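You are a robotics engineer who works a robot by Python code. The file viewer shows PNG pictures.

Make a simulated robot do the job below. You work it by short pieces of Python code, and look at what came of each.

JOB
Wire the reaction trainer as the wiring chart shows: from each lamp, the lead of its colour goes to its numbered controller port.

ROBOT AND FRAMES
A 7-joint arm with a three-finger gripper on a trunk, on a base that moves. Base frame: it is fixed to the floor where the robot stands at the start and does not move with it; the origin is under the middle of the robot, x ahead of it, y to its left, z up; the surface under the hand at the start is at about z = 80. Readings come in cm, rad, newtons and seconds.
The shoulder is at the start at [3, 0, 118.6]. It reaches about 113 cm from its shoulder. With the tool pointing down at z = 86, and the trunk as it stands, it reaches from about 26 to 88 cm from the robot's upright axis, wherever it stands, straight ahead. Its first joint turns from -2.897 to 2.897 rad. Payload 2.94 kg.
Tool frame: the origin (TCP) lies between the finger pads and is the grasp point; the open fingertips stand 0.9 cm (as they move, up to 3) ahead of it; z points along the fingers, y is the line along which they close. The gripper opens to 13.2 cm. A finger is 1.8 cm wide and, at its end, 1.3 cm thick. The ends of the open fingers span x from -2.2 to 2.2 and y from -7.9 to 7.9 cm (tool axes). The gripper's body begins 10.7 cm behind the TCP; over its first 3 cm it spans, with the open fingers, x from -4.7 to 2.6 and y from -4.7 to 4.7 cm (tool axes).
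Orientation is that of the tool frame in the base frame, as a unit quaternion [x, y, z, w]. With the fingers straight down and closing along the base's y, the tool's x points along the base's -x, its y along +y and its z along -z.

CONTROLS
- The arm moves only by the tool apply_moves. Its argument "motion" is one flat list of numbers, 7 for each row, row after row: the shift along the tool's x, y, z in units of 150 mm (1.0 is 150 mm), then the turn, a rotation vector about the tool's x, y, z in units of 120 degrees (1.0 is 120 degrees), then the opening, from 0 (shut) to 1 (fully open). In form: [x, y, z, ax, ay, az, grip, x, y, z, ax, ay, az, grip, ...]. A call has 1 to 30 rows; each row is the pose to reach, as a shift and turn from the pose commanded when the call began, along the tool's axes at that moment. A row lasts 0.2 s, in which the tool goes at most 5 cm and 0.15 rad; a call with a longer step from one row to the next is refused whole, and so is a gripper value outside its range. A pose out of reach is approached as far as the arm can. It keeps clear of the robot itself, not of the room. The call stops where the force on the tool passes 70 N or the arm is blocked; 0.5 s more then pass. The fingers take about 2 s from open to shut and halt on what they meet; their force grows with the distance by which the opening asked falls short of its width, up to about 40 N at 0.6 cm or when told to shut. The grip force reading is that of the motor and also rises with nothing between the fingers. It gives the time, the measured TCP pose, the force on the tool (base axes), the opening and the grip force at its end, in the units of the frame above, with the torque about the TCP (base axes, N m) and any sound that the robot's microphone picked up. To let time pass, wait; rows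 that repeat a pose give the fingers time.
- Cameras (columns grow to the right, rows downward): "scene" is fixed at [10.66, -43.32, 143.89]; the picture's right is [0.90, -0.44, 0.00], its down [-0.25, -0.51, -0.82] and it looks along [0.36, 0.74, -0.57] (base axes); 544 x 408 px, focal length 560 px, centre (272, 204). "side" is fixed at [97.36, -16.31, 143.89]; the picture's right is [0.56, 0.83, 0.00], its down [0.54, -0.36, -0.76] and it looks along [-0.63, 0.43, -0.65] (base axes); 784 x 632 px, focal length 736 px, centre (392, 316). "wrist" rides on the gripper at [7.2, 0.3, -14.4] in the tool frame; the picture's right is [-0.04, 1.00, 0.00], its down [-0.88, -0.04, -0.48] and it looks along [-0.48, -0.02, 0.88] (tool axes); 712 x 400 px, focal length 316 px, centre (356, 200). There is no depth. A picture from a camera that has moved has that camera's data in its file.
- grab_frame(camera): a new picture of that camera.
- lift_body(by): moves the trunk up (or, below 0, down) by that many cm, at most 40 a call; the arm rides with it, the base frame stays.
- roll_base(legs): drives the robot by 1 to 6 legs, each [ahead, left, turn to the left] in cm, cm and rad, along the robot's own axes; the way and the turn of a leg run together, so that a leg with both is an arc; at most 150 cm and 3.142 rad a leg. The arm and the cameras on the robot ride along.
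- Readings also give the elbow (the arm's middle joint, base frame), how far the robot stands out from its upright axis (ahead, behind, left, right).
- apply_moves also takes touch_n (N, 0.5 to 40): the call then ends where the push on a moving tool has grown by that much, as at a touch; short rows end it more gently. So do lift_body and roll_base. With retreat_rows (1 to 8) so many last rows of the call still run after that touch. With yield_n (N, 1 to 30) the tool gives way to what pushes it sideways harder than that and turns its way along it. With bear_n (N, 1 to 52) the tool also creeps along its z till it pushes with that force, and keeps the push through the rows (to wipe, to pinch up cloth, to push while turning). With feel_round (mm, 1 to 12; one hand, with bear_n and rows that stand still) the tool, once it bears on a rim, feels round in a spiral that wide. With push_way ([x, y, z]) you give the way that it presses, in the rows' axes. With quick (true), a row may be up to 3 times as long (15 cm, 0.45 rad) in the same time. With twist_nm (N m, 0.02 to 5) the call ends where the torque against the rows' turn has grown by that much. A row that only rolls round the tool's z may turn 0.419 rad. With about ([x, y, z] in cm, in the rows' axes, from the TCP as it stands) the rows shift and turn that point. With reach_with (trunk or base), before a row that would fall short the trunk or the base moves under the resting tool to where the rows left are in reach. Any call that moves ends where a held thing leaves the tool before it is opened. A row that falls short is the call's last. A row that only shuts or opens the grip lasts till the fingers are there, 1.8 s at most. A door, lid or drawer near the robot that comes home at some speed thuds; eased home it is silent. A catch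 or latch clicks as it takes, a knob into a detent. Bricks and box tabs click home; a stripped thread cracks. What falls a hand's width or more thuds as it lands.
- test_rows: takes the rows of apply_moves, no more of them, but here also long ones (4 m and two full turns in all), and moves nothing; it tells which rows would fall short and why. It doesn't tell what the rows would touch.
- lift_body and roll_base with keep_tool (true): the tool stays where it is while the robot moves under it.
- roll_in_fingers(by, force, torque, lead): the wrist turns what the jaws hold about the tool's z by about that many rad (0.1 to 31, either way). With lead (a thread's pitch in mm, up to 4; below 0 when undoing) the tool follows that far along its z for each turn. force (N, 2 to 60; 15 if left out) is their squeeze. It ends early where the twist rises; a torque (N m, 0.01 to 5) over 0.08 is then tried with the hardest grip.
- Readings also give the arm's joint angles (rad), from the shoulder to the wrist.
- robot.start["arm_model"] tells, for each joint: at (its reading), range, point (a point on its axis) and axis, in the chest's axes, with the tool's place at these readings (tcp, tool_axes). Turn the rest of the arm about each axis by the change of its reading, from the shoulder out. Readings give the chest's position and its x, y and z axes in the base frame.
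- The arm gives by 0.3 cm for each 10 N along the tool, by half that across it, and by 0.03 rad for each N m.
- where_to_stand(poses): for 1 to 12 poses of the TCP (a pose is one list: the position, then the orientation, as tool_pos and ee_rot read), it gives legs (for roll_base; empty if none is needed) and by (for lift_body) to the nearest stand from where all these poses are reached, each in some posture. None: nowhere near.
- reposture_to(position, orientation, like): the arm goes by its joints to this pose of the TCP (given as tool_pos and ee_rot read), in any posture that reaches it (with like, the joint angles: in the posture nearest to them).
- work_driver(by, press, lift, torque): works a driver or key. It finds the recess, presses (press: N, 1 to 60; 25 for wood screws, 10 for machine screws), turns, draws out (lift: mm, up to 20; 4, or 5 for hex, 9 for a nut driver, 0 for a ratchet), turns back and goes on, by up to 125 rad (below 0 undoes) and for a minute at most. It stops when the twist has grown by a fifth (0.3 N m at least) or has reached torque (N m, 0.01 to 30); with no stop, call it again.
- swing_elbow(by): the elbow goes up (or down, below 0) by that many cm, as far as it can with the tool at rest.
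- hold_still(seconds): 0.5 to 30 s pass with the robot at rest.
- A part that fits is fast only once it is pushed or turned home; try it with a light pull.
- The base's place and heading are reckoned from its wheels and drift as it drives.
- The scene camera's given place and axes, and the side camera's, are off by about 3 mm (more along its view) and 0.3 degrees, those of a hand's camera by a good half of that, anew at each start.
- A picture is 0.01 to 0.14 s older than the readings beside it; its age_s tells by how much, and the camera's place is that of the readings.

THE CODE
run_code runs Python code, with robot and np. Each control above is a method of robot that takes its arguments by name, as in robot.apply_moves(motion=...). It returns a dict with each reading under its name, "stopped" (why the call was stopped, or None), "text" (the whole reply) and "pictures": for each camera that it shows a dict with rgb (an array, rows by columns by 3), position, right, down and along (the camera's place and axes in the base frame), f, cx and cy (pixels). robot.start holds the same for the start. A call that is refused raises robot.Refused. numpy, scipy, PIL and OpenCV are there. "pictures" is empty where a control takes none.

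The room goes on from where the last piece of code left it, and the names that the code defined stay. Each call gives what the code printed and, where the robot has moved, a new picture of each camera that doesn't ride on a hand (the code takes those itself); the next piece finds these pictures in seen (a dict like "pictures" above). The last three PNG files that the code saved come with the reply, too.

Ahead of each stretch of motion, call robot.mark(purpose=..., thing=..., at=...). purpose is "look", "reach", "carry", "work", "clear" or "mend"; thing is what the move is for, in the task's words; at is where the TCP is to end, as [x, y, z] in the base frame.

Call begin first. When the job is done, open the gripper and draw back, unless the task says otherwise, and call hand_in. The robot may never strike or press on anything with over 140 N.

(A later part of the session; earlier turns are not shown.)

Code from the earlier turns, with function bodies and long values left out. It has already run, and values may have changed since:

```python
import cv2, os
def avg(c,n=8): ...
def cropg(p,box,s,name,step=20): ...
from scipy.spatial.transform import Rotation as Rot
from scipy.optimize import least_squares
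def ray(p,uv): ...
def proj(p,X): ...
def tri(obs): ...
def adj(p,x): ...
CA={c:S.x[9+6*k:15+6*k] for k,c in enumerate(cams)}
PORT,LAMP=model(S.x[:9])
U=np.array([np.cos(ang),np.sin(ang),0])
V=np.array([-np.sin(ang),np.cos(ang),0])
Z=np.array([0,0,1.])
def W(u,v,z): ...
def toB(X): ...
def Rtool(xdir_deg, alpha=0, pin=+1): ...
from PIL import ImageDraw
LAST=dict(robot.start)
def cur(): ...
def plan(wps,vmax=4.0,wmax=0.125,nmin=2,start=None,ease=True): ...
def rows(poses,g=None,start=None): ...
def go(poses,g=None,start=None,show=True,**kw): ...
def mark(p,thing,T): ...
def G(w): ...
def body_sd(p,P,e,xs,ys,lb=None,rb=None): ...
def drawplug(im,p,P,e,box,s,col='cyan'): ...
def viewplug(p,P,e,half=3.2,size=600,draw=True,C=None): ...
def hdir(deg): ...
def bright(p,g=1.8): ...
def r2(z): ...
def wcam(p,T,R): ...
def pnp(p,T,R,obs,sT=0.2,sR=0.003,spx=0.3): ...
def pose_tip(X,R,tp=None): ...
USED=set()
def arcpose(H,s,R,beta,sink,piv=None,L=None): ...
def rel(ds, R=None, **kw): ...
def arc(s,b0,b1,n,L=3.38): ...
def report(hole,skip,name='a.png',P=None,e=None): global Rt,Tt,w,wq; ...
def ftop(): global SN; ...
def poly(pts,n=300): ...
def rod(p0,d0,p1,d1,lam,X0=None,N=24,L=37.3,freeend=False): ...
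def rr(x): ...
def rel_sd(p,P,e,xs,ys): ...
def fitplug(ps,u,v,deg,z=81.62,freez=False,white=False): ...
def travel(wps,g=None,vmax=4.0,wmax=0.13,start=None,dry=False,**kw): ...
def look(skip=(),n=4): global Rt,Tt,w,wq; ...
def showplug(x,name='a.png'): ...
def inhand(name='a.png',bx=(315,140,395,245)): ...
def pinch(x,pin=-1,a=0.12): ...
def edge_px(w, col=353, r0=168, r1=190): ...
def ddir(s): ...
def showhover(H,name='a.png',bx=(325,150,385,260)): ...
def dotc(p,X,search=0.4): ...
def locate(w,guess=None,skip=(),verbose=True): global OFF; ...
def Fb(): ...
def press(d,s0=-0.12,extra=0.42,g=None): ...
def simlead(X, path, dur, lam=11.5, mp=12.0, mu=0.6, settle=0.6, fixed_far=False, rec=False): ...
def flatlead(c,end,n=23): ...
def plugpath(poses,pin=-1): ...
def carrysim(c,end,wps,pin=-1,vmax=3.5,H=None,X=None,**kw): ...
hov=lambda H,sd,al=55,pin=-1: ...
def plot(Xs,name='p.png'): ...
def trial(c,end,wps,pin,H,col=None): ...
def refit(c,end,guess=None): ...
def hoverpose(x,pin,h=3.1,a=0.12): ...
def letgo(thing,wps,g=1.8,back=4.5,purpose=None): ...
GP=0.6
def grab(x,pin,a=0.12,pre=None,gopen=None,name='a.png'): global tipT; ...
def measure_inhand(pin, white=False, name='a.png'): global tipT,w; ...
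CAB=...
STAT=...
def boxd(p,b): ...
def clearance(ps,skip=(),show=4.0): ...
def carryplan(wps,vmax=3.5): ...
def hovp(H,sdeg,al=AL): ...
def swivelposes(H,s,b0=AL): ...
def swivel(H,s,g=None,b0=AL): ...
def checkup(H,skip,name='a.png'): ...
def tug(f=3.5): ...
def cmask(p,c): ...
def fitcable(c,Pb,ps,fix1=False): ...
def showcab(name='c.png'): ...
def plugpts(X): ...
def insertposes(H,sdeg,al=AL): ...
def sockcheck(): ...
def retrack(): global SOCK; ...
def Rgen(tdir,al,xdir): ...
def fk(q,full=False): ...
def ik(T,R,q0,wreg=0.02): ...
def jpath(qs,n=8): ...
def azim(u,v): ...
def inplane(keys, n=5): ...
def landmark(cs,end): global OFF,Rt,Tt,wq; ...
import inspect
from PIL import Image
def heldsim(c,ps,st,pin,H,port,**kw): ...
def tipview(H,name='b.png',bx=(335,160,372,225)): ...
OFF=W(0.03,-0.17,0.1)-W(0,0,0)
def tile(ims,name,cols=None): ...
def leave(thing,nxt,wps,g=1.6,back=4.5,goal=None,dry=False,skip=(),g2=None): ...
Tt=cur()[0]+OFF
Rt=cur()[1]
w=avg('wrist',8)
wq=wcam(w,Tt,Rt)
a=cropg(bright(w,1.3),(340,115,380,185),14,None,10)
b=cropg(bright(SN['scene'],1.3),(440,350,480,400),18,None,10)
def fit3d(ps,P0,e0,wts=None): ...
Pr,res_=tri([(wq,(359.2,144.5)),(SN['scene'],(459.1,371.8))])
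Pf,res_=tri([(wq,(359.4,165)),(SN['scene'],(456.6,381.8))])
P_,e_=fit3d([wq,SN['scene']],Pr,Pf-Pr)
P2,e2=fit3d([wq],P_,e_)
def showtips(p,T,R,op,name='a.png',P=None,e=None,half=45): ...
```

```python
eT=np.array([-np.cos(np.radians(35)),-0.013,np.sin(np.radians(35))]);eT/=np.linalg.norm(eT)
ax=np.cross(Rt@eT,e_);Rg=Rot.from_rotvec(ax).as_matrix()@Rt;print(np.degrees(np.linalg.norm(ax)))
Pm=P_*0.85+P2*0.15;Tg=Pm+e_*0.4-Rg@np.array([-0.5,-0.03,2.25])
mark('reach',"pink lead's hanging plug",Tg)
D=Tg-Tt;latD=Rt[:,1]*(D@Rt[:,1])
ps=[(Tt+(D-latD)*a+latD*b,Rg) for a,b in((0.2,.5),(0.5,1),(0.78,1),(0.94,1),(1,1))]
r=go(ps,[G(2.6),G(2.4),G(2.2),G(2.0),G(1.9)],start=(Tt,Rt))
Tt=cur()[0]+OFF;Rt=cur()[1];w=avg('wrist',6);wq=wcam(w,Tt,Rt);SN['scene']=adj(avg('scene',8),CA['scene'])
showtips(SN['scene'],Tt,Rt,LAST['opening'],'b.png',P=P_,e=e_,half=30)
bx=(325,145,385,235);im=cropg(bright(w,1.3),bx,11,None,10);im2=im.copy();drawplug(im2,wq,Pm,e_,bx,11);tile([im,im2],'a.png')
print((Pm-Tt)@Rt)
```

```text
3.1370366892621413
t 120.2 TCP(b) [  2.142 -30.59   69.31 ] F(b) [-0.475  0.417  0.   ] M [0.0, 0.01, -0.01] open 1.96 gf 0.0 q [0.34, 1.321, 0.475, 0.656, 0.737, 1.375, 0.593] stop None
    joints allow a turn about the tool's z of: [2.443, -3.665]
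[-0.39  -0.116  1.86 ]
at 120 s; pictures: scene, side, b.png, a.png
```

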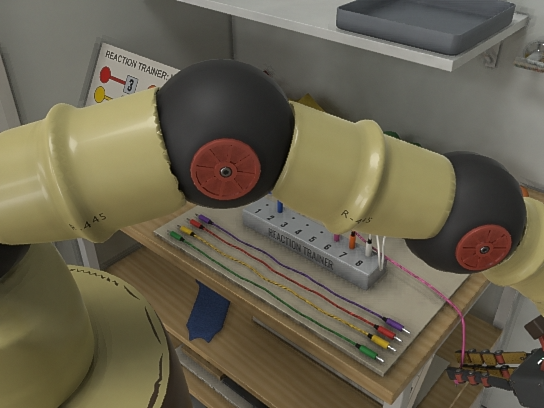

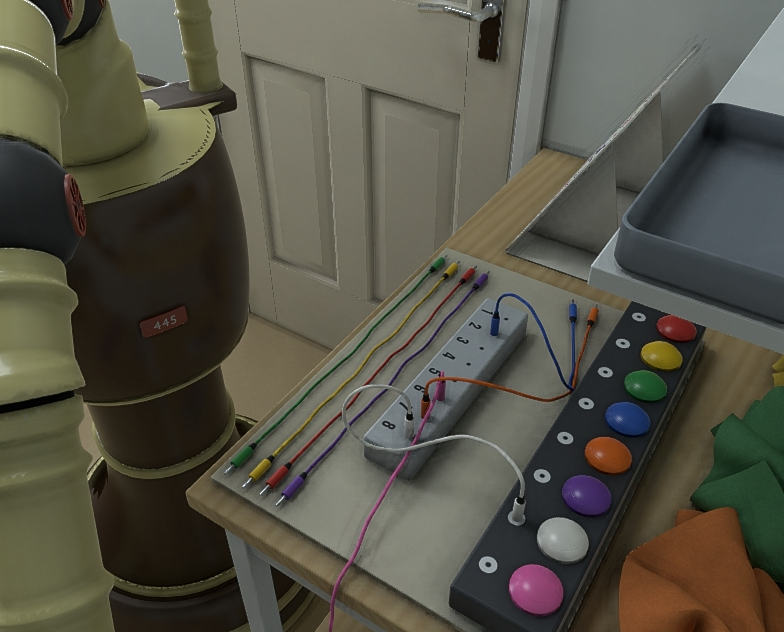

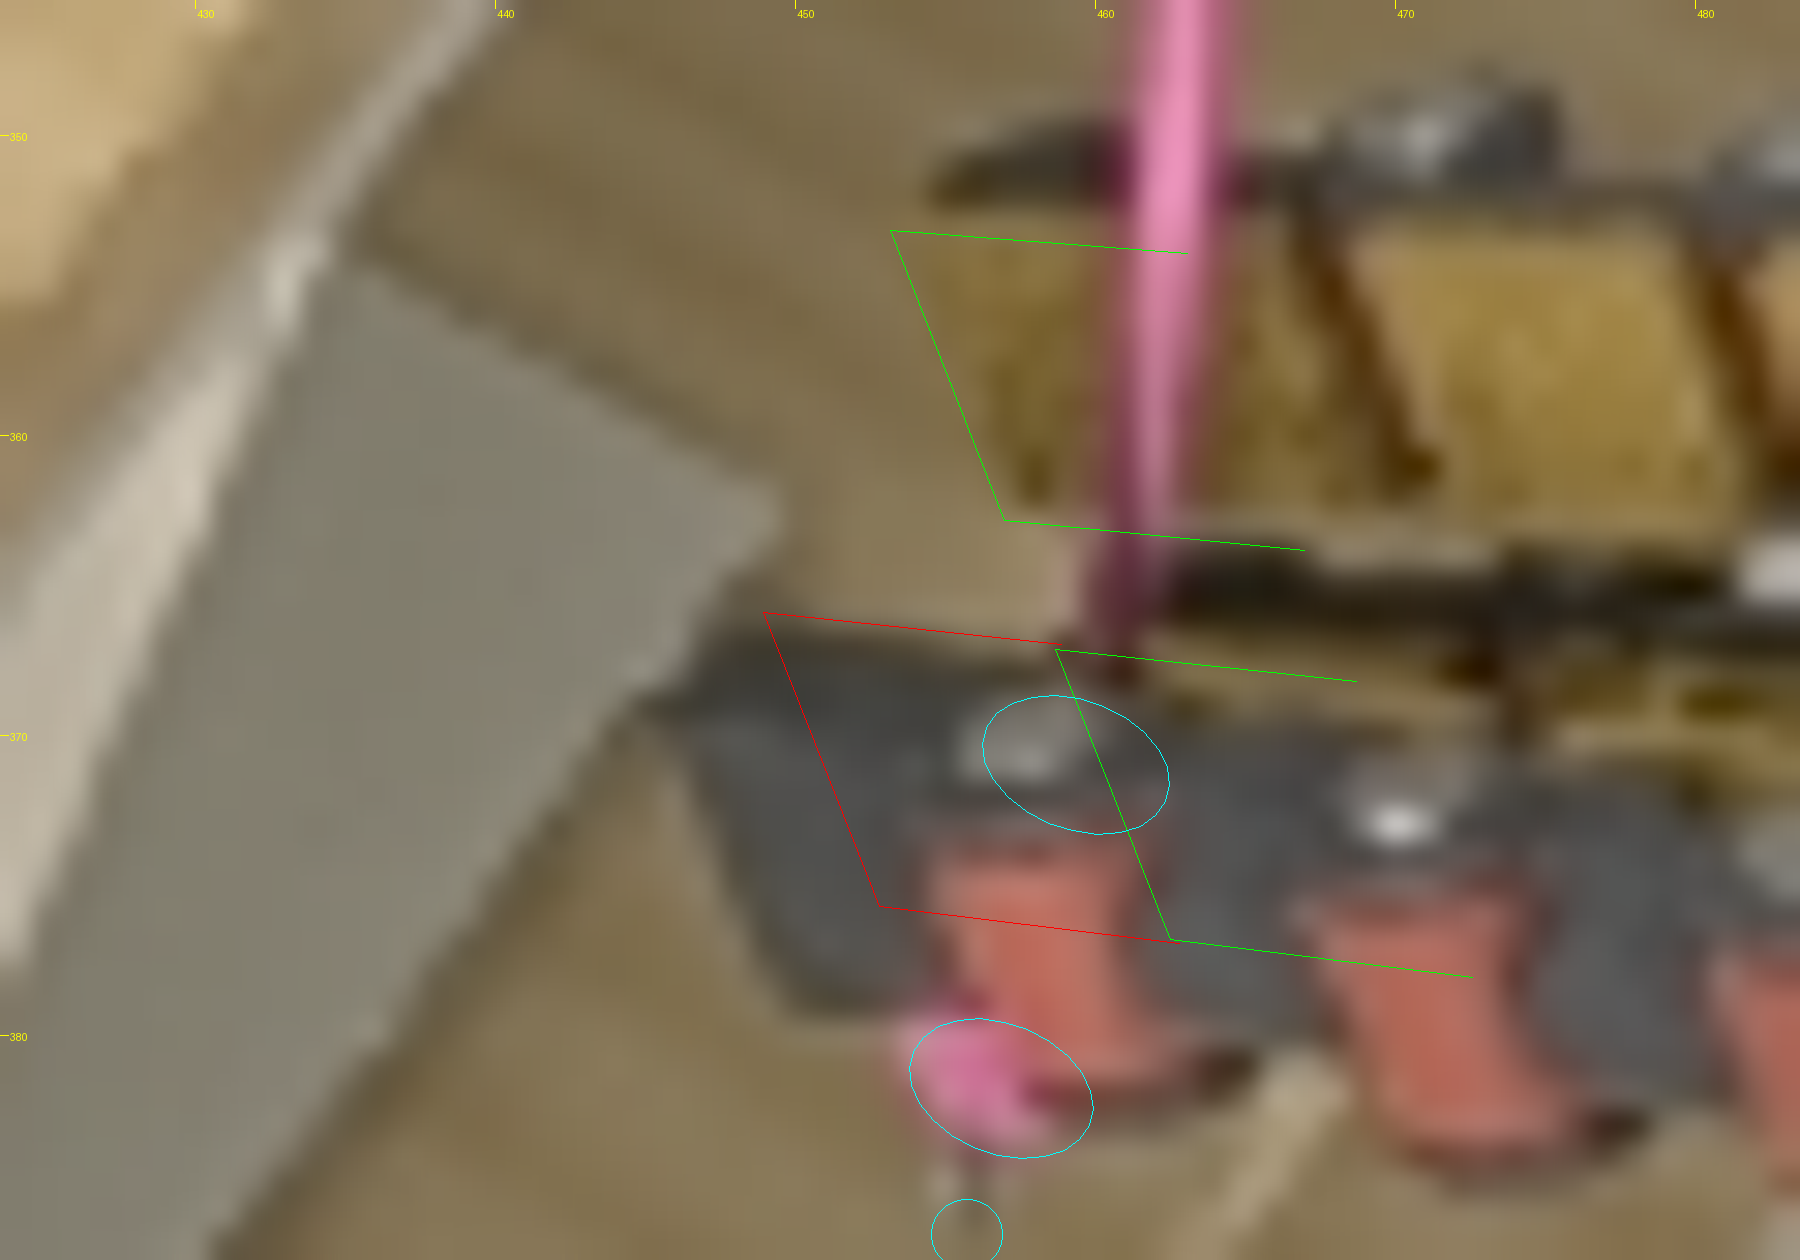

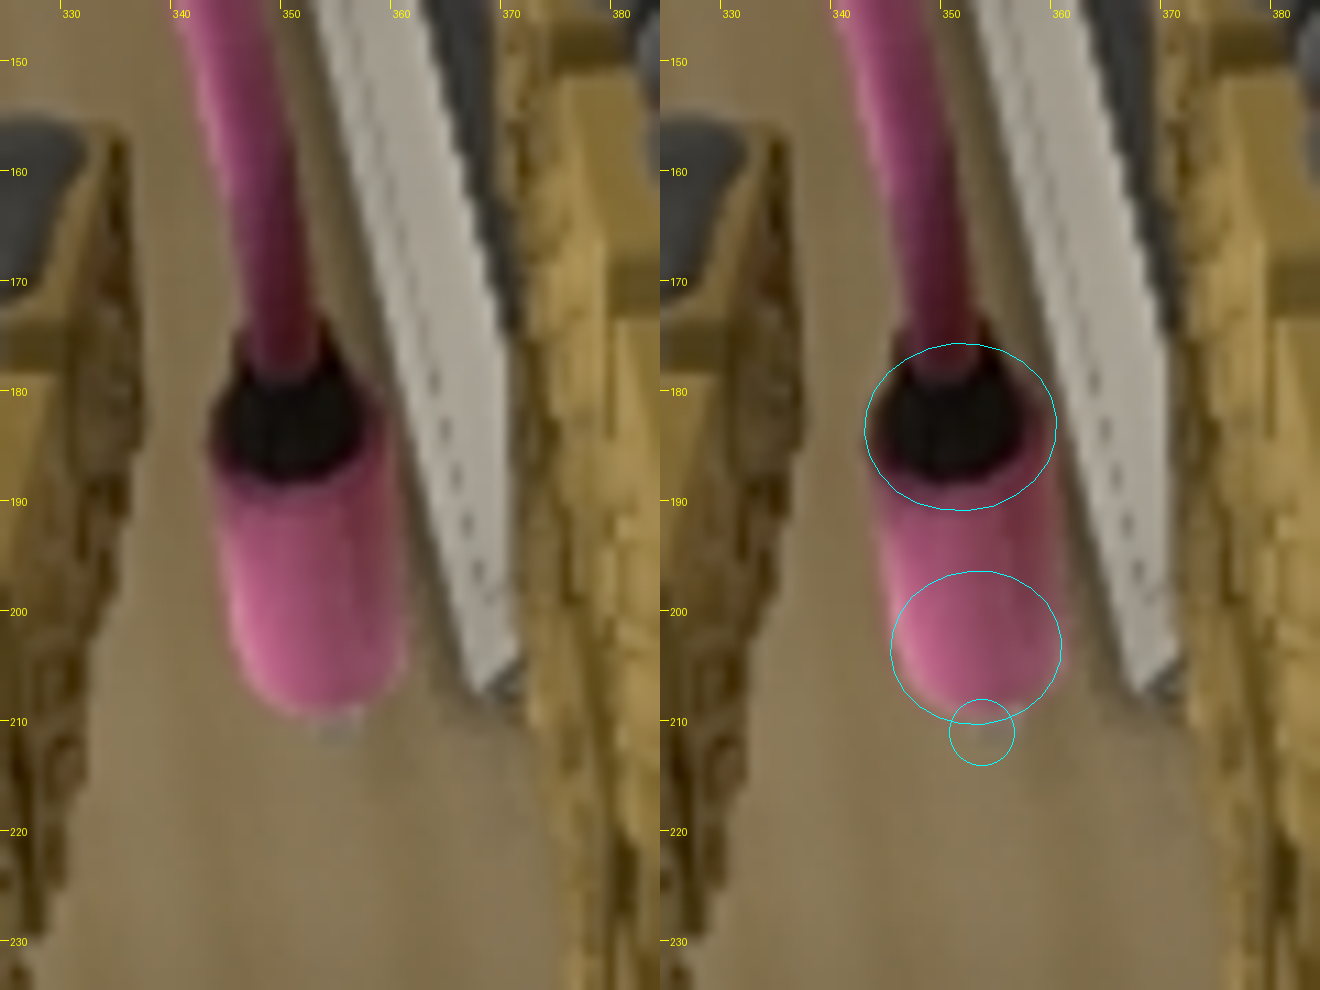

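```python
D=Rt@np.array([-0.17,-0.08,-0.13])
r=go([(Tt+D*0.7,Rt),(Tt+D,Rt),(Tt+D,Rt),(Tt+D,Rt)],[G(1.9),G(1.6),G(GP),G(GP)],start=(Tt,Rt))
Tt=cur()[0]+OFF;Rt=cur()[1];w=avg('wrist',6);wq=wcam(w,Tt,Rt);SN['scene']=adj(avg('scene',8),CA['scene'])
PrT=np.array([-0.17,-0.03,2.02])
showtips(SN['scene'],Tt,Rt,LAST['opening'],'b.png',P=Tt+Rt@PrT,e=Rt@eT,half=30)
bx=(325,145,385,235);im=cropg(bright(w,1.3),bx,11,None,10);im2=im.copy();drawplug(im2,wq,Tt+Rt@PrT,Rt@eT,bx,11);tile([im,im2],'a.png')
```

```text
t 121.3 TCP(b) [  1.907 -30.838  69.23 ] F(b) [0.039 0.092 0.2  ] M [0.01, 0.01, 0.02] open 0.99 gf 25.6 q [0.344, 1.321, 0.476, 0.654, 0.735, 1.375, 0.588] stop None
    mean force: [0.12, 0.25, 0.24]
    joints allow a turn about the tool's z of: [2.443, -3.665]
at 121 s; pictures: scene, side, b.png, a.png
```

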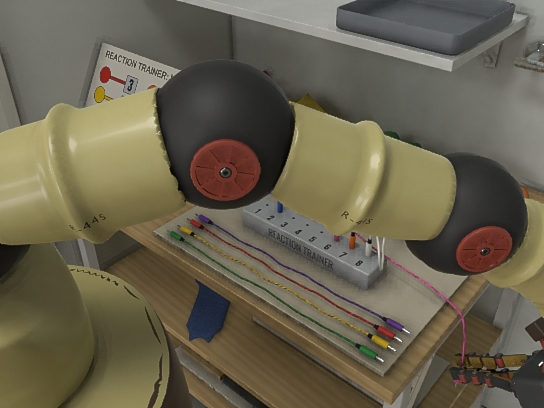

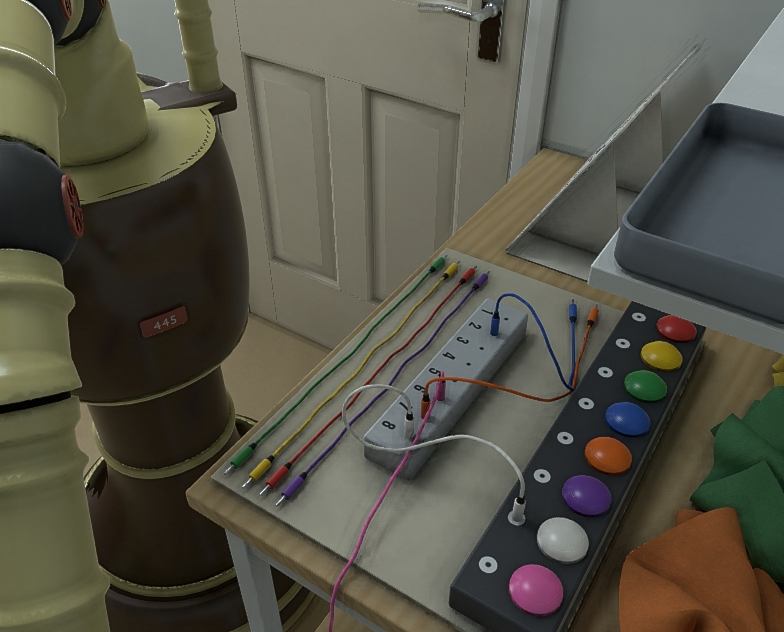

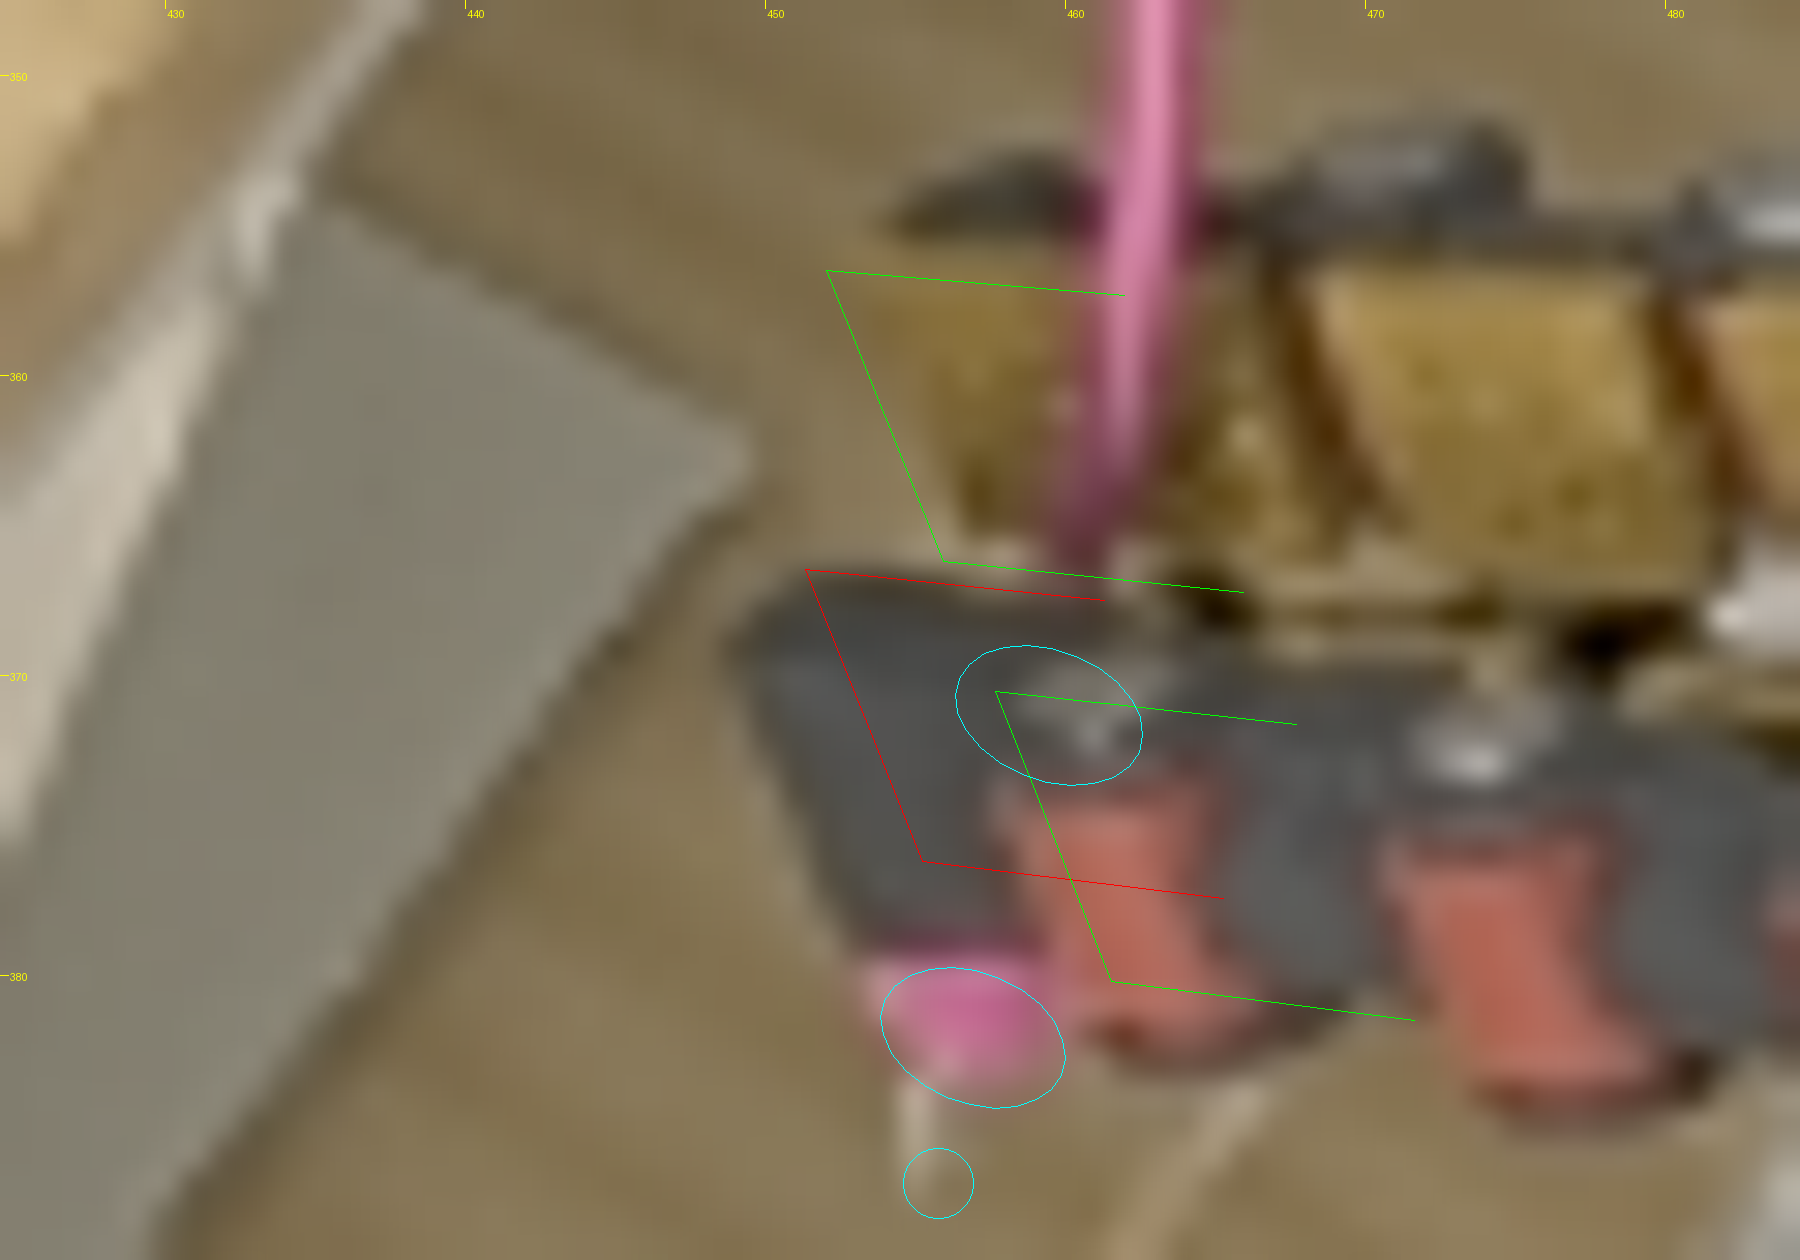

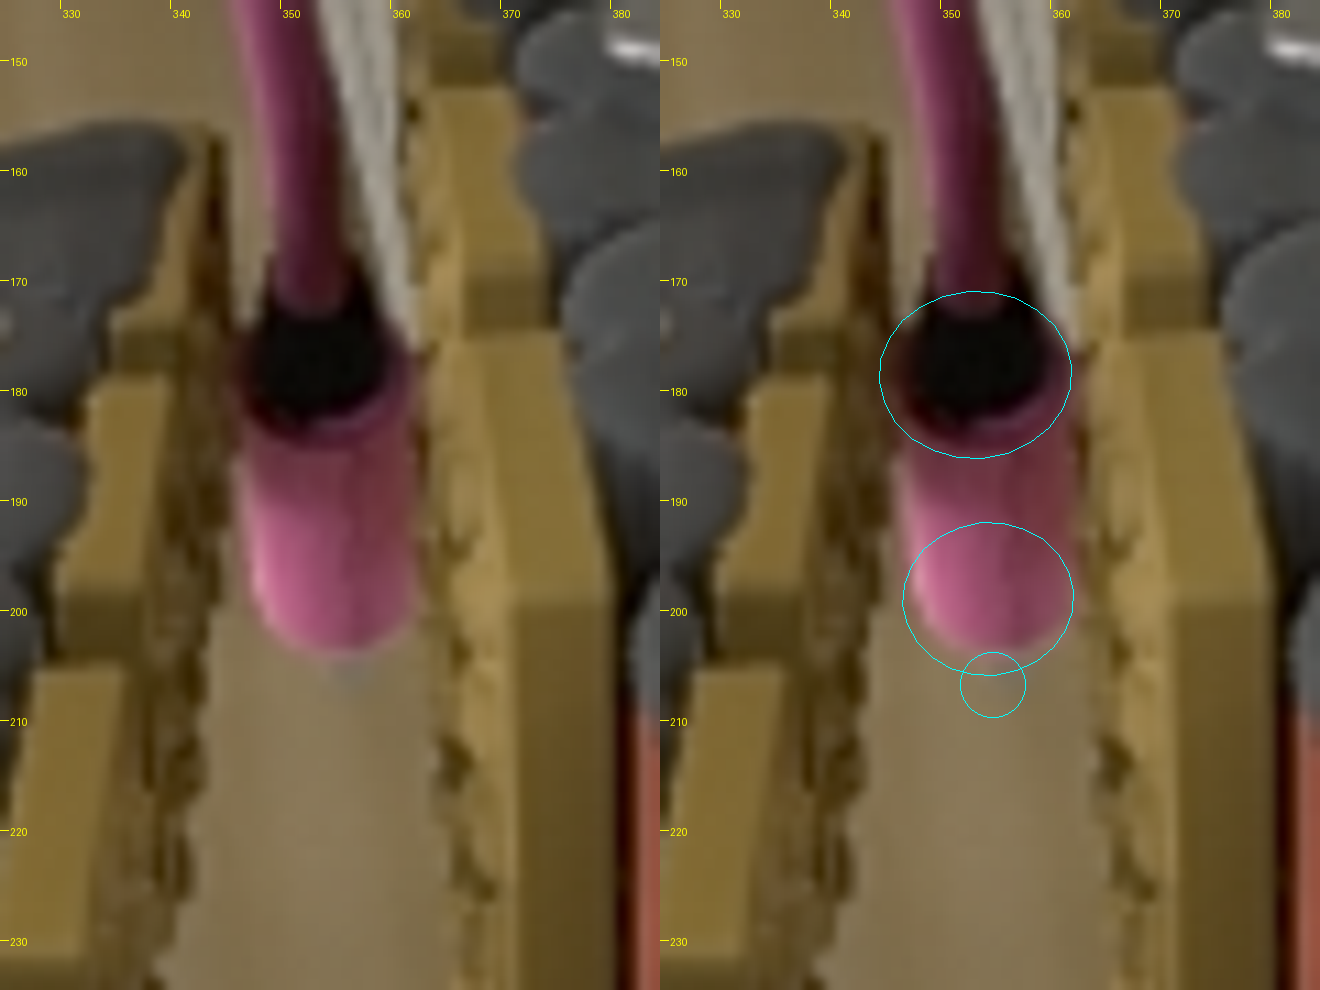

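```python
PrT=np.array([-0.11,-0.02,2.05]);an=36.3;eT=np.array([-np.cos(np.radians(an)),0.0,np.sin(np.radians(an))]);tipT=PrT+3.8*eT
H=LAMP[7].copy();sdeg=-104;s_=hdir(sdeg);y_=np.cross(Z,s_);Rh=Rtool(sdeg,90-an,-1);print(Rh@eT)
hp=pose_tip(H+Z*1.1,Rh);T0=cur()[0]+OFF
wps=[(W(2.4,-32.3,75),Rt),(W(4.0,-32,85),Rh),(W(9.5,-26.5,91.8),Rh),(hp[0]+Z*0.9+s_*0.6,Rh),hp]
st_=(T0,Rt);ps=plan(wps,3.5,0.13,start=st_);clearance(ps,skip=('pink',))
print([tuple(toB(T+R@tipT).round(1).tolist()) for T,R in ps])
t=robot.test_rows(motion=rows(ps,start=st_))['text'];print(len(ps),t)
if t.startswith('every'):
    mark('carry',"pink lead's plug to the pink lamp",hp[0]);r=go(ps,start=st_)
    look(skip=['l8']);tipview(H,'b.png',bx=(335,160,372,230));Image.fromarray(w['rgb']).save('w.png')
    print('tip-hole',[round(float((Tt+Rt@tipT-H)@a),2) for a in(s_,y_,Z)])
```

```text
[-0.  0. -1.]
{'panel': (2.7, 'fing', 11.0)}
[(2.2, -29.9, 65.3), (2.3, -30.5, 67.5), (2.7, -30.9, 70.8), (3.2, -30.8, 74.1), (3.7, -30.7, 77.4), (4.6, -30.3, 80.7), (6.1, -29.1, 83.4), (7.8, -27.2, 85.6), (9.9, -24.9, 86.7), (12.1, -22.4, 86.7), (13.4, -20.6, 86.7), (13.6, -20.0, 85.8)]
12 every row is in reach
t 124.8 TCP(b) [ 13.194 -21.295  90.7  ] F(b) [-0.344  0.471  0.2  ] M [-0.05, -0.01, -0.03] open 0.99 gf 24.8 q [0.164, 0.906, 0.497, 0.915, 0.897, 1.349, 0.792] stop None
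    joints allow a turn about the tool's z of: [2.094, -4.014]
loc ['p3', 'p4', 'p5', 'l5'] dx [-0.176 -0.074  0.035  0.001  0.     0.003] res 0.16 TCP [ 13.152 -21.463  90.886] off(b) [-0.042 -0.168  0.186]
tip-hole [-0.02, -0.08, 1.07]
at 125 s; pictures: scene, side, b.png, w.png
```

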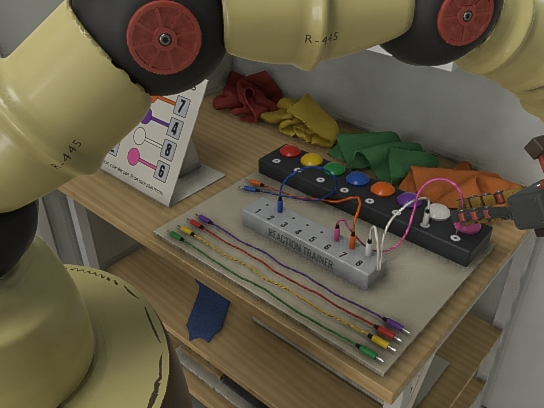

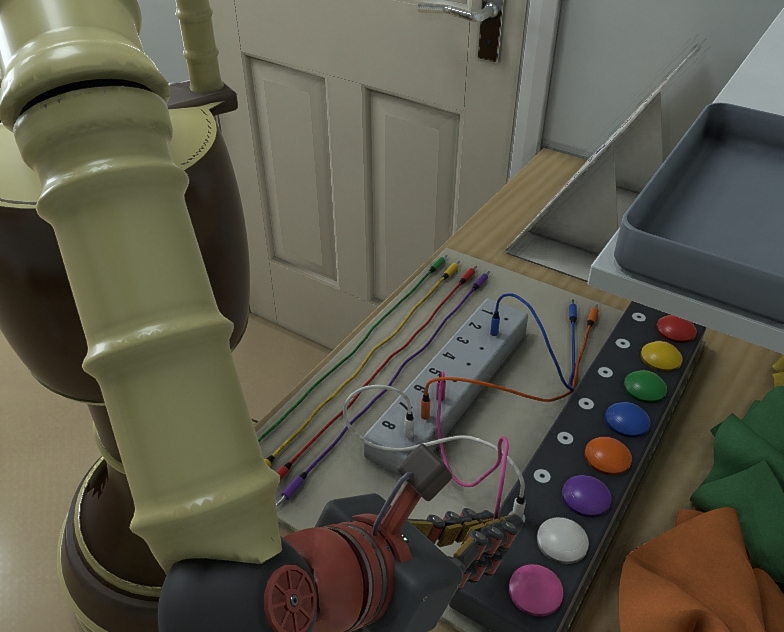

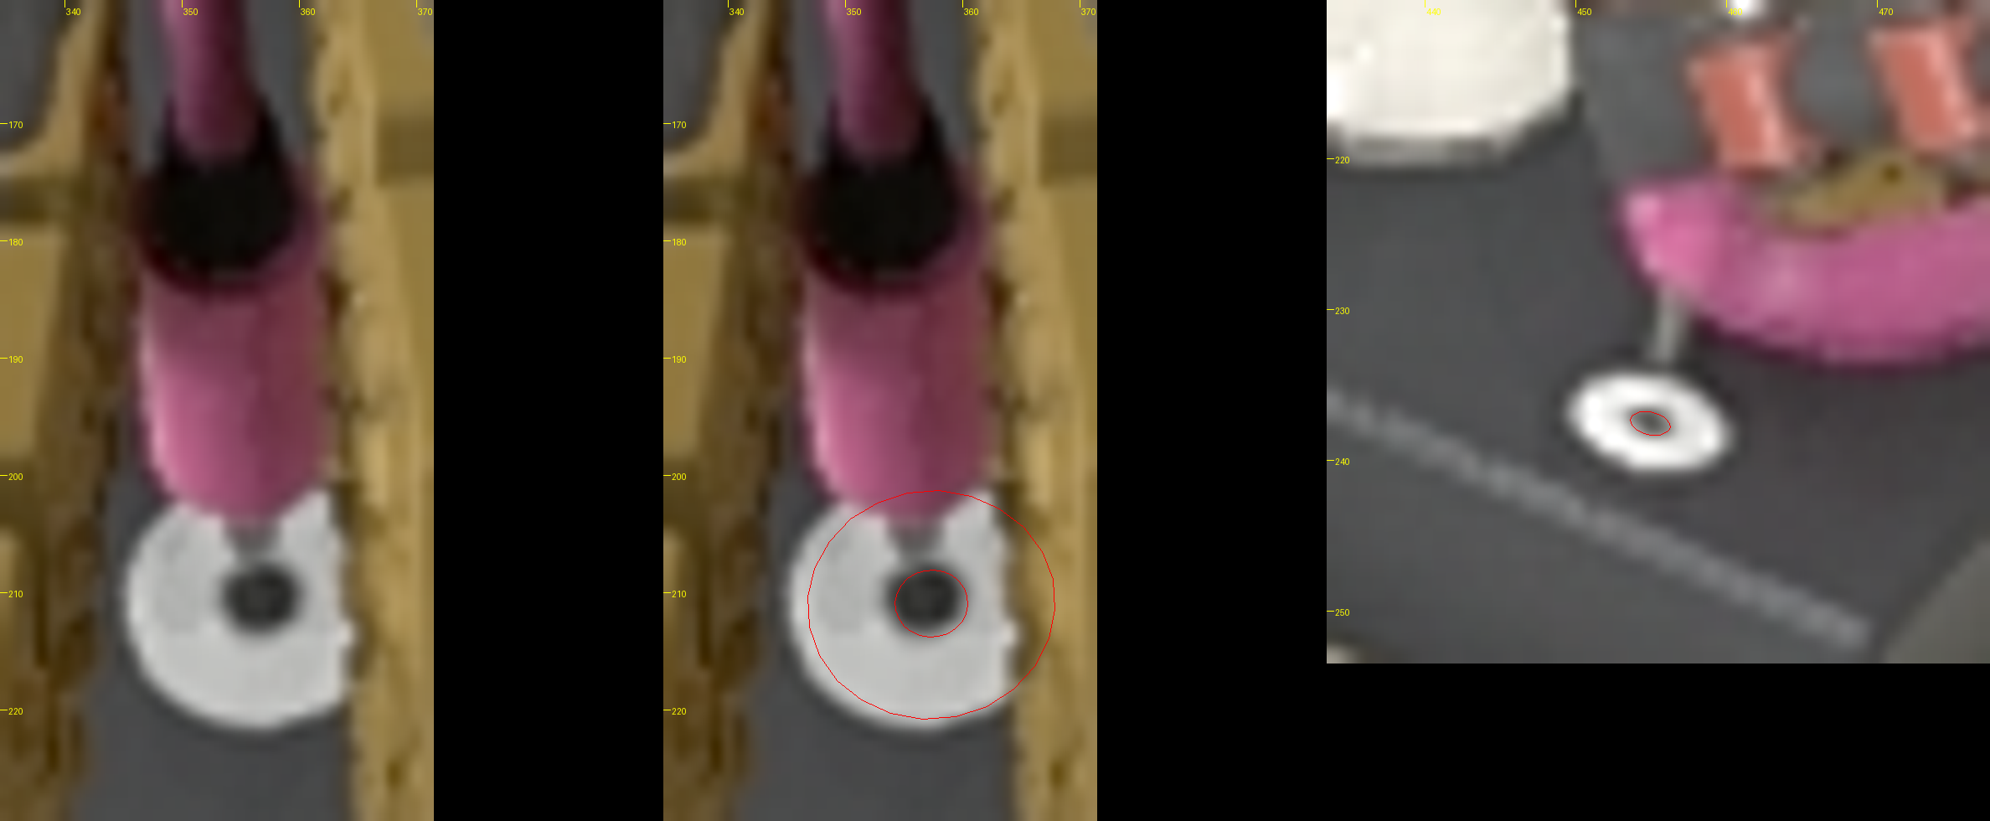

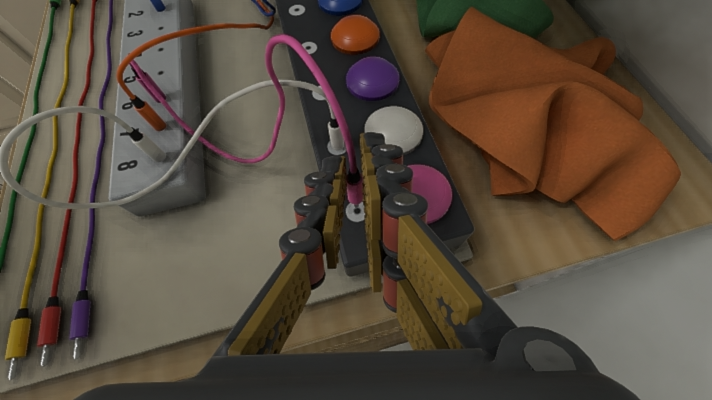

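```python
Xt,r1=tri([(wq,(355.8,204.8)),(SN['scene'],(455.7,232.7))]);Xh,r2_=tri([(wq,(356.7,210.4)),(SN['scene'],(454.9,237.5))])
e=Xh-Xt;print([round(float(e@a),2) for a in(s_,y_,Z)],r1,r2_)
assert np.linalg.norm(e[:2])<0.3
lat=e*[1,1,0];hz=-e[2]
mark('work',"pink lead's plug into the pink lamp",Tt+lat-Z*(hz+1.2))
r=rel([lat-Z*hz*0.3,lat-Z*hz*0.65,lat-Z*(hz-0.12),lat-Z*(hz+0.12),lat-Z*(hz+0.35),lat-Z*(hz+0.5)],touch_n=8)
print('sunk',Tt[2]-(cur()[0]+OFF)[2]-hz)
if r['stopped'] is None and Fb()[2]<6:
    rem=1.2-(Tt[2]-(cur()[0]+OFF)[2]-hz);F=Fb();dz=rem+0.42-0.028*max(F[2],0);lt=(U*F[0]+V*F[1])*0.01
    r=rel([lt-Z*dz*a for a in (0.2,0.45,0.7,0.9,1,1,1)],touch_n=30)
    if 'snap' in r['text']: tug(3.0)
```

```text
[0.01, 0.03, -1.02] [array([-0.033, -0.118]), array([0.065, 0.009])] [array([0.071, 0.244]), array([-0.058, -0.093])]
t 126.6 TCP(b) [ 13.251 -21.417  89.25 ] F(b) [-0.999  0.204  2.4  ] M [0.03, 0.1, -0.02] open 0.99 gf 24.6 q [0.164, 0.939, 0.494, 0.894, 0.899, 1.346, 0.787] stop None
    joints allow a turn about the tool's z of: [2.269, -4.014]
sunk 0.42893815960547954
t 128.1 TCP(b) [ 13.166 -21.413  88.46 ] F(b) [-3.647  1.647  9.4  ] M [0.16, 0.16, 0.06] open 0.99 gf 24.6 q [0.166, 0.965, 0.487, 0.876, 0.901, 1.351, 0.784] stop None
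    mean force: [-4.21, 0.21, 10.13]
    joints allow a turn about the tool's z of: [2.269, -4.014]
    heard: snap
t 129.2 TCP(b) [ 13.165 -21.391  88.47 ] F(b) [-0.78  0.98  0.6 ] M [0.04, -0.02, 0.03] open 0.99 gf 24.5 q [0.164, 0.951, 0.496, 0.888, 0.901, 1.34, 0.778] stop None
    mean force: [-0.43, 1.38, 0.75]
    joints allow a turn about the tool's z of: [2.269, -4.014]
pull 0.75
t 130.1 TCP(b) [ 13.141 -21.37   88.48 ] F(b) [-0.34  -0.291 -4.3  ] M [-0.07, -0.02, 0.03] open 0.99 gf 24.4 q [0.164, 0.944, 0.497, 0.895, 0.899, 1.335, 0.777] stop None
    mean force: [0.55, 0.07, -2.99]
    joints allow a turn about the tool's z of: [2.269, -4.014]
pull -2.99
at 130 s; pictures: scene, side
```

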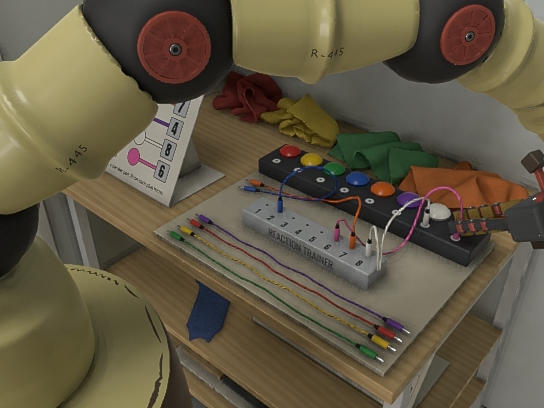

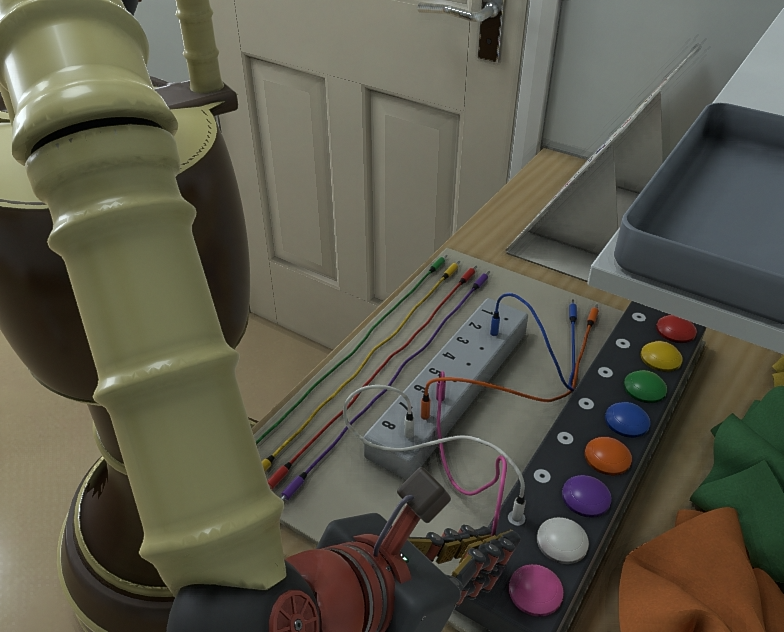

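```python
USED.add('l8');STAT['l8']=plugpts(LAMP[7])
ftop();retrack()
def tripts(pairs): return np.array([toB(tri([(SN['side'],a),(SN['scene'],b)])[0]) for a,b in pairs])
tile([cropg(bright(SN['side'],1.3),(320,270,620,560),4,None,20)],'a.png')
tile([cropg(bright(SN['scene'],1.3),(230,150,480,310),6,None,20)],'b.png')
```

```text
p 4 shift [-0.1  -0.02] turn deg -0.44 res 0.03
l 6 shift [-0.  0.] turn deg -0.0 res 0.002
at 130 s; pictures: a.png, b.png
```

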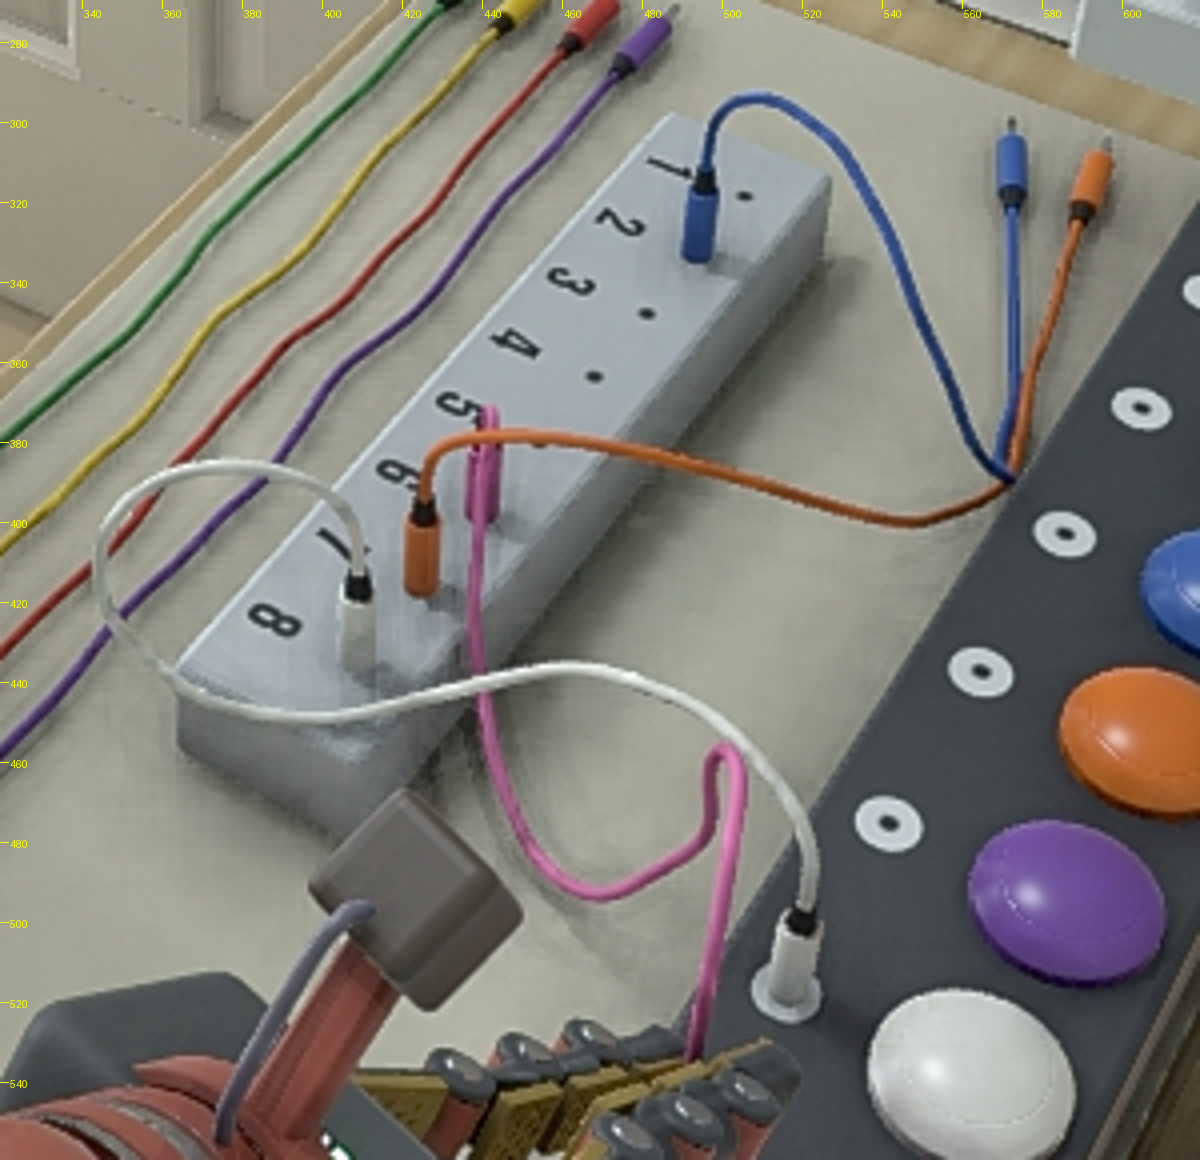

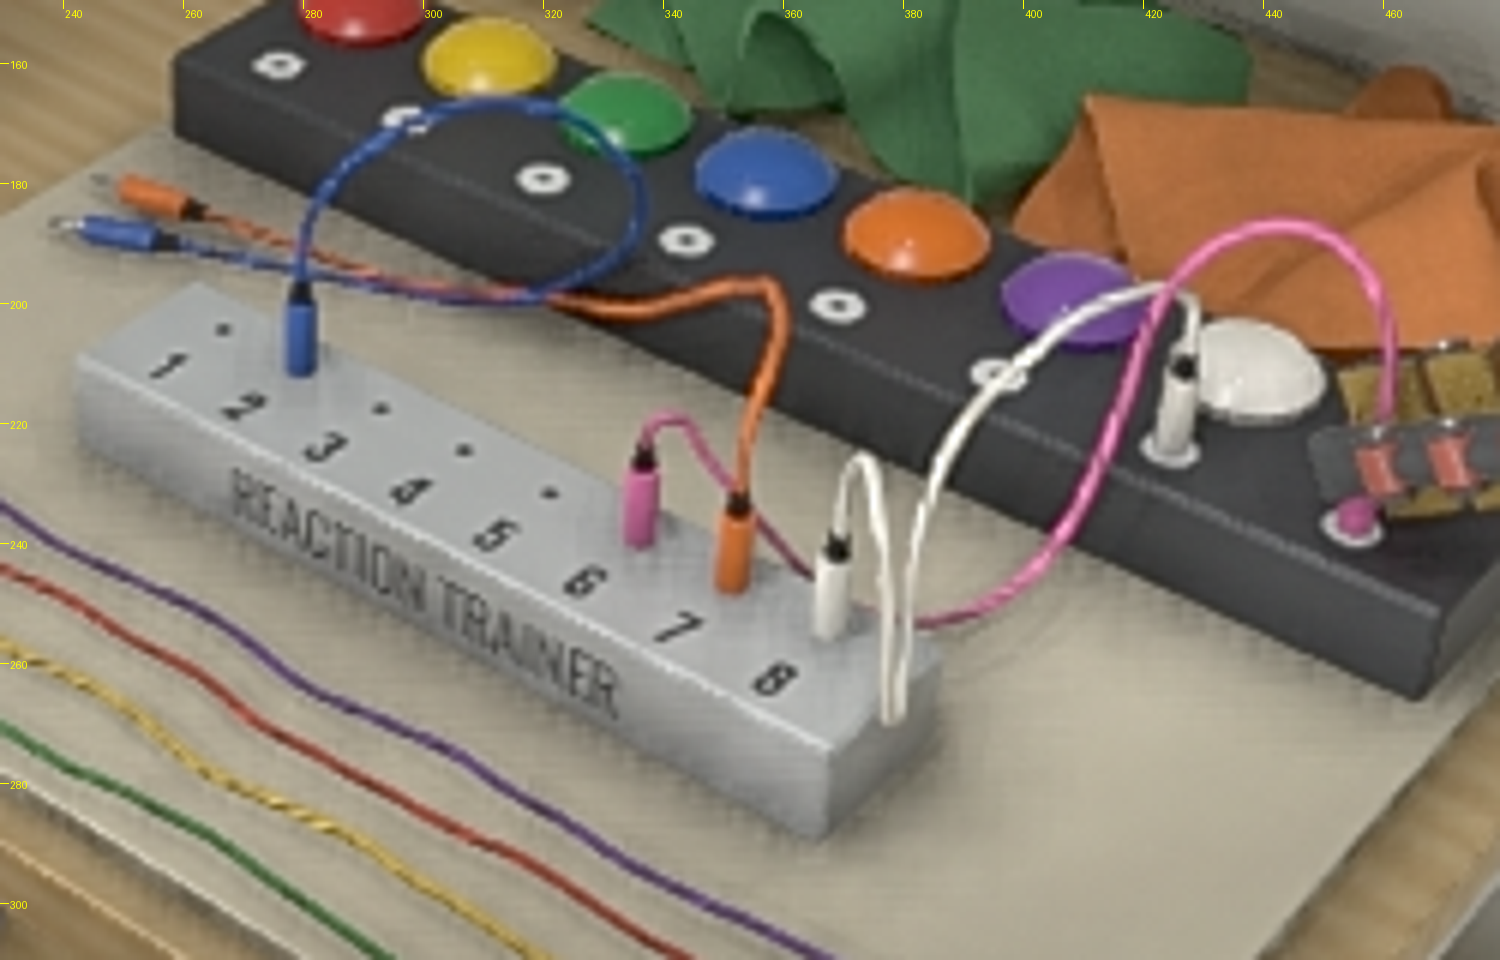

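```python
def trace(a,b,oa=(320,270),sa=4,ob=(230,150),sb=6,pa=None,pb=None):
    pa=pa or SN['side'];pb=pb or SN['scene']
    A_=poly(np.array(a,float)/sa+oa-.5,90);B_=poly(np.array(b,float)/sb+ob-.5,90)
    da=np.array([ray(pa,x) for x in A_]);db=np.array([ray(pb,x) for x in B_]);bl=np.array(pb['position'])-np.array(pa['position'])
    n=np.cross(da[:,None],db[None]);C=np.abs(n@bl)/np.linalg.norm(n,axis=2)
    D=np.full((91,91),1e9);D[0,0]=0
    for i in range(90):
        for j in range(90): D[i+1,j+1]=C[i,j]+min(D[i,j],D[i,j+1]+0.08,D[i+1,j]+0.08)
    i=j=90;P=[]
    while i>0 and j>0:
        P.append(tri([(pa,A_[i-1]),(pb,B_[j-1])])[0]);k=np.argmin([D[i-1,j-1],D[i-1,j]+0.08,D[i,j-1]+0.08]);i-=k!=2;j-=k!=1
    P=np.array(P[::-1]);from scipy.ndimage import gaussian_filter1d
    P=poly(gaussian_filter1d(P,2,axis=0,mode='nearest'),40);print('len',np.linalg.norm(np.diff(P,axis=0),axis=1).sum().round(1),'err',(D[90,90]/90).round(2));return toB(P)
CAB['white']=trace([(357,578),(350,520),(310,480),(230,465),(150,480),(100,540),(110,615),(175,685),(280,716),(380,710),(480,685),(570,667),(660,685),(740,740),(795,810),(808,905)],[(838,538),(848,480),(865,458),(883,520),(886,620),(890,720),(902,700),(908,600),(925,510),(975,410),(1050,335),(1120,295),(1165,288),(1192,310),(1187,355)])
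CAB['pink']=trace([(485,445),(490,410),(485,470),(475,580),(485,710),(520,830),(590,895),(660,875),(708,825),(712,765),(725,748),(738,780),(720,910),(695,1050)],[(645,450),(655,425),(680,422),(720,475),(800,570),(870,615),(930,623),(1020,585),(1090,490),(1130,380),(1170,285),(1230,235),(1290,225),(1355,255),(1385,320),(1388,420)])
CAB['orange']=trace([(425,500),(432,455),(480,437),(560,440),(700,470),(830,505),(910,521),(980,505),(1018,465),(1035,370),(1060,290),(1080,222)],[(740,495),(750,420),(778,340),(775,295),(745,285),(680,302),(620,312),(540,298),(400,280),(300,250),(205,212)])
CAB['blue']=trace([(705,170),(715,120),(755,97),(810,115),(860,175),(915,300),(960,420),(1005,478),(1000,455),(1015,380),(1013,205)],[(302,283),(310,220),(360,150),(440,108),(520,103),(600,130),(640,200),(610,260),(530,297),(430,297),(300,268),(178,240)])
for c in CAB: print(c,[tuple(a.round(1).tolist()) for a in CAB[c][::3]])
for c,e,g in(('blue','L',(5.7,19.5,105)),('orange','L',(8,20.5,98)),('purple','L',None),('red','L',None),('yellow','L',None),('green','L',None)): refit(c,e,g)
plot([(CAB[c],c) for c in CAB]+[(flatlead(c,'R'),c) for c in('purple','red','yellow','green')])
```

```text
len 36.8 err 0.09
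len 35.2 err 0.12
len 36.7 err 0.12
len 37.2 err 0.08
white [(-0.2, -11.1, 88.2), (-0.8, -11.7, 90.9), (-2.4, -13.2, 92.4), (-4.5, -14.9, 91.7), (-5.0, -15.5, 89.1), (-4.0, -15.2, 86.5), (-1.8, -14.4, 85.1), (0.7, -13.2, 85.3), (3.0, -11.8, 86.2), (5.1, -11.3, 87.9), (7.4, -11.6, 89.6), (9.8, -12.5, 90.7), (12.4, -13.5, 90.7), (13.7, -14.2, 88.4)]
pink [(-0.0, -4.9, 88.0), (0.8, -6.5, 87.6), (1.5, -7.9, 85.4), (2.7, -9.5, 83.5), (4.4, -11.1, 82.2), (6.6, -12.6, 82.3), (8.5, -13.5, 84.0), (10.0, -13.7, 86.2), (10.8, -13.8, 88.8), (11.0, -14.2, 91.5), (11.8, -15.6, 93.7), (13.1, -17.9, 93.8), (13.3, -19.6, 91.9), (13.5, -20.0, 89.2)]
blue [(-0.1, 7.9, 88.3), (0.7, 7.6, 91.0), (2.8, 6.6, 92.6), (5.1, 5.0, 93.0), (7.3, 3.4, 92.1), (8.9, 2.5, 90.1), (10.1, 2.9, 87.5), (10.9, 4.1, 85.1), (10.9, 6.1, 83.0), (9.9, 8.5, 81.9), (9.2, 11.2, 81.3), (9.0, 14.0, 80.9), (8.4, 16.8, 80.7), (6.5, 18.6, 81.6)]
orange [(-0.2, -7.9, 88.2), (1.0, -7.6, 90.5), (3.5, -6.5, 90.8), (5.8, -5.0, 90.0), (7.6, -3.4, 88.7), (9.2, -1.5, 87.2), (9.9, 0.6, 85.5), (10.3, 2.8, 83.8), (10.8, 5.3, 82.6), (10.7, 8.1, 81.9), (10.1, 10.8, 81.5), (9.3, 13.5, 81.3), (8.8, 16.3, 81.4), (8.3, 19.0, 81.6)]
blue L [  5.9    19.324 113.365  81.62 ]
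orange L [  8.087  19.933 101.128  81.62 ]
purple L [-7.925 18.541 90.956 81.62 ]
red L [-10.011  18.734  91.545  81.62 ]
yellow L [-12.55   18.459  92.465  81.62 ]
green L [-14.865  18.717  92.14   81.62 ]
at 130 s; pictures: p.png
```

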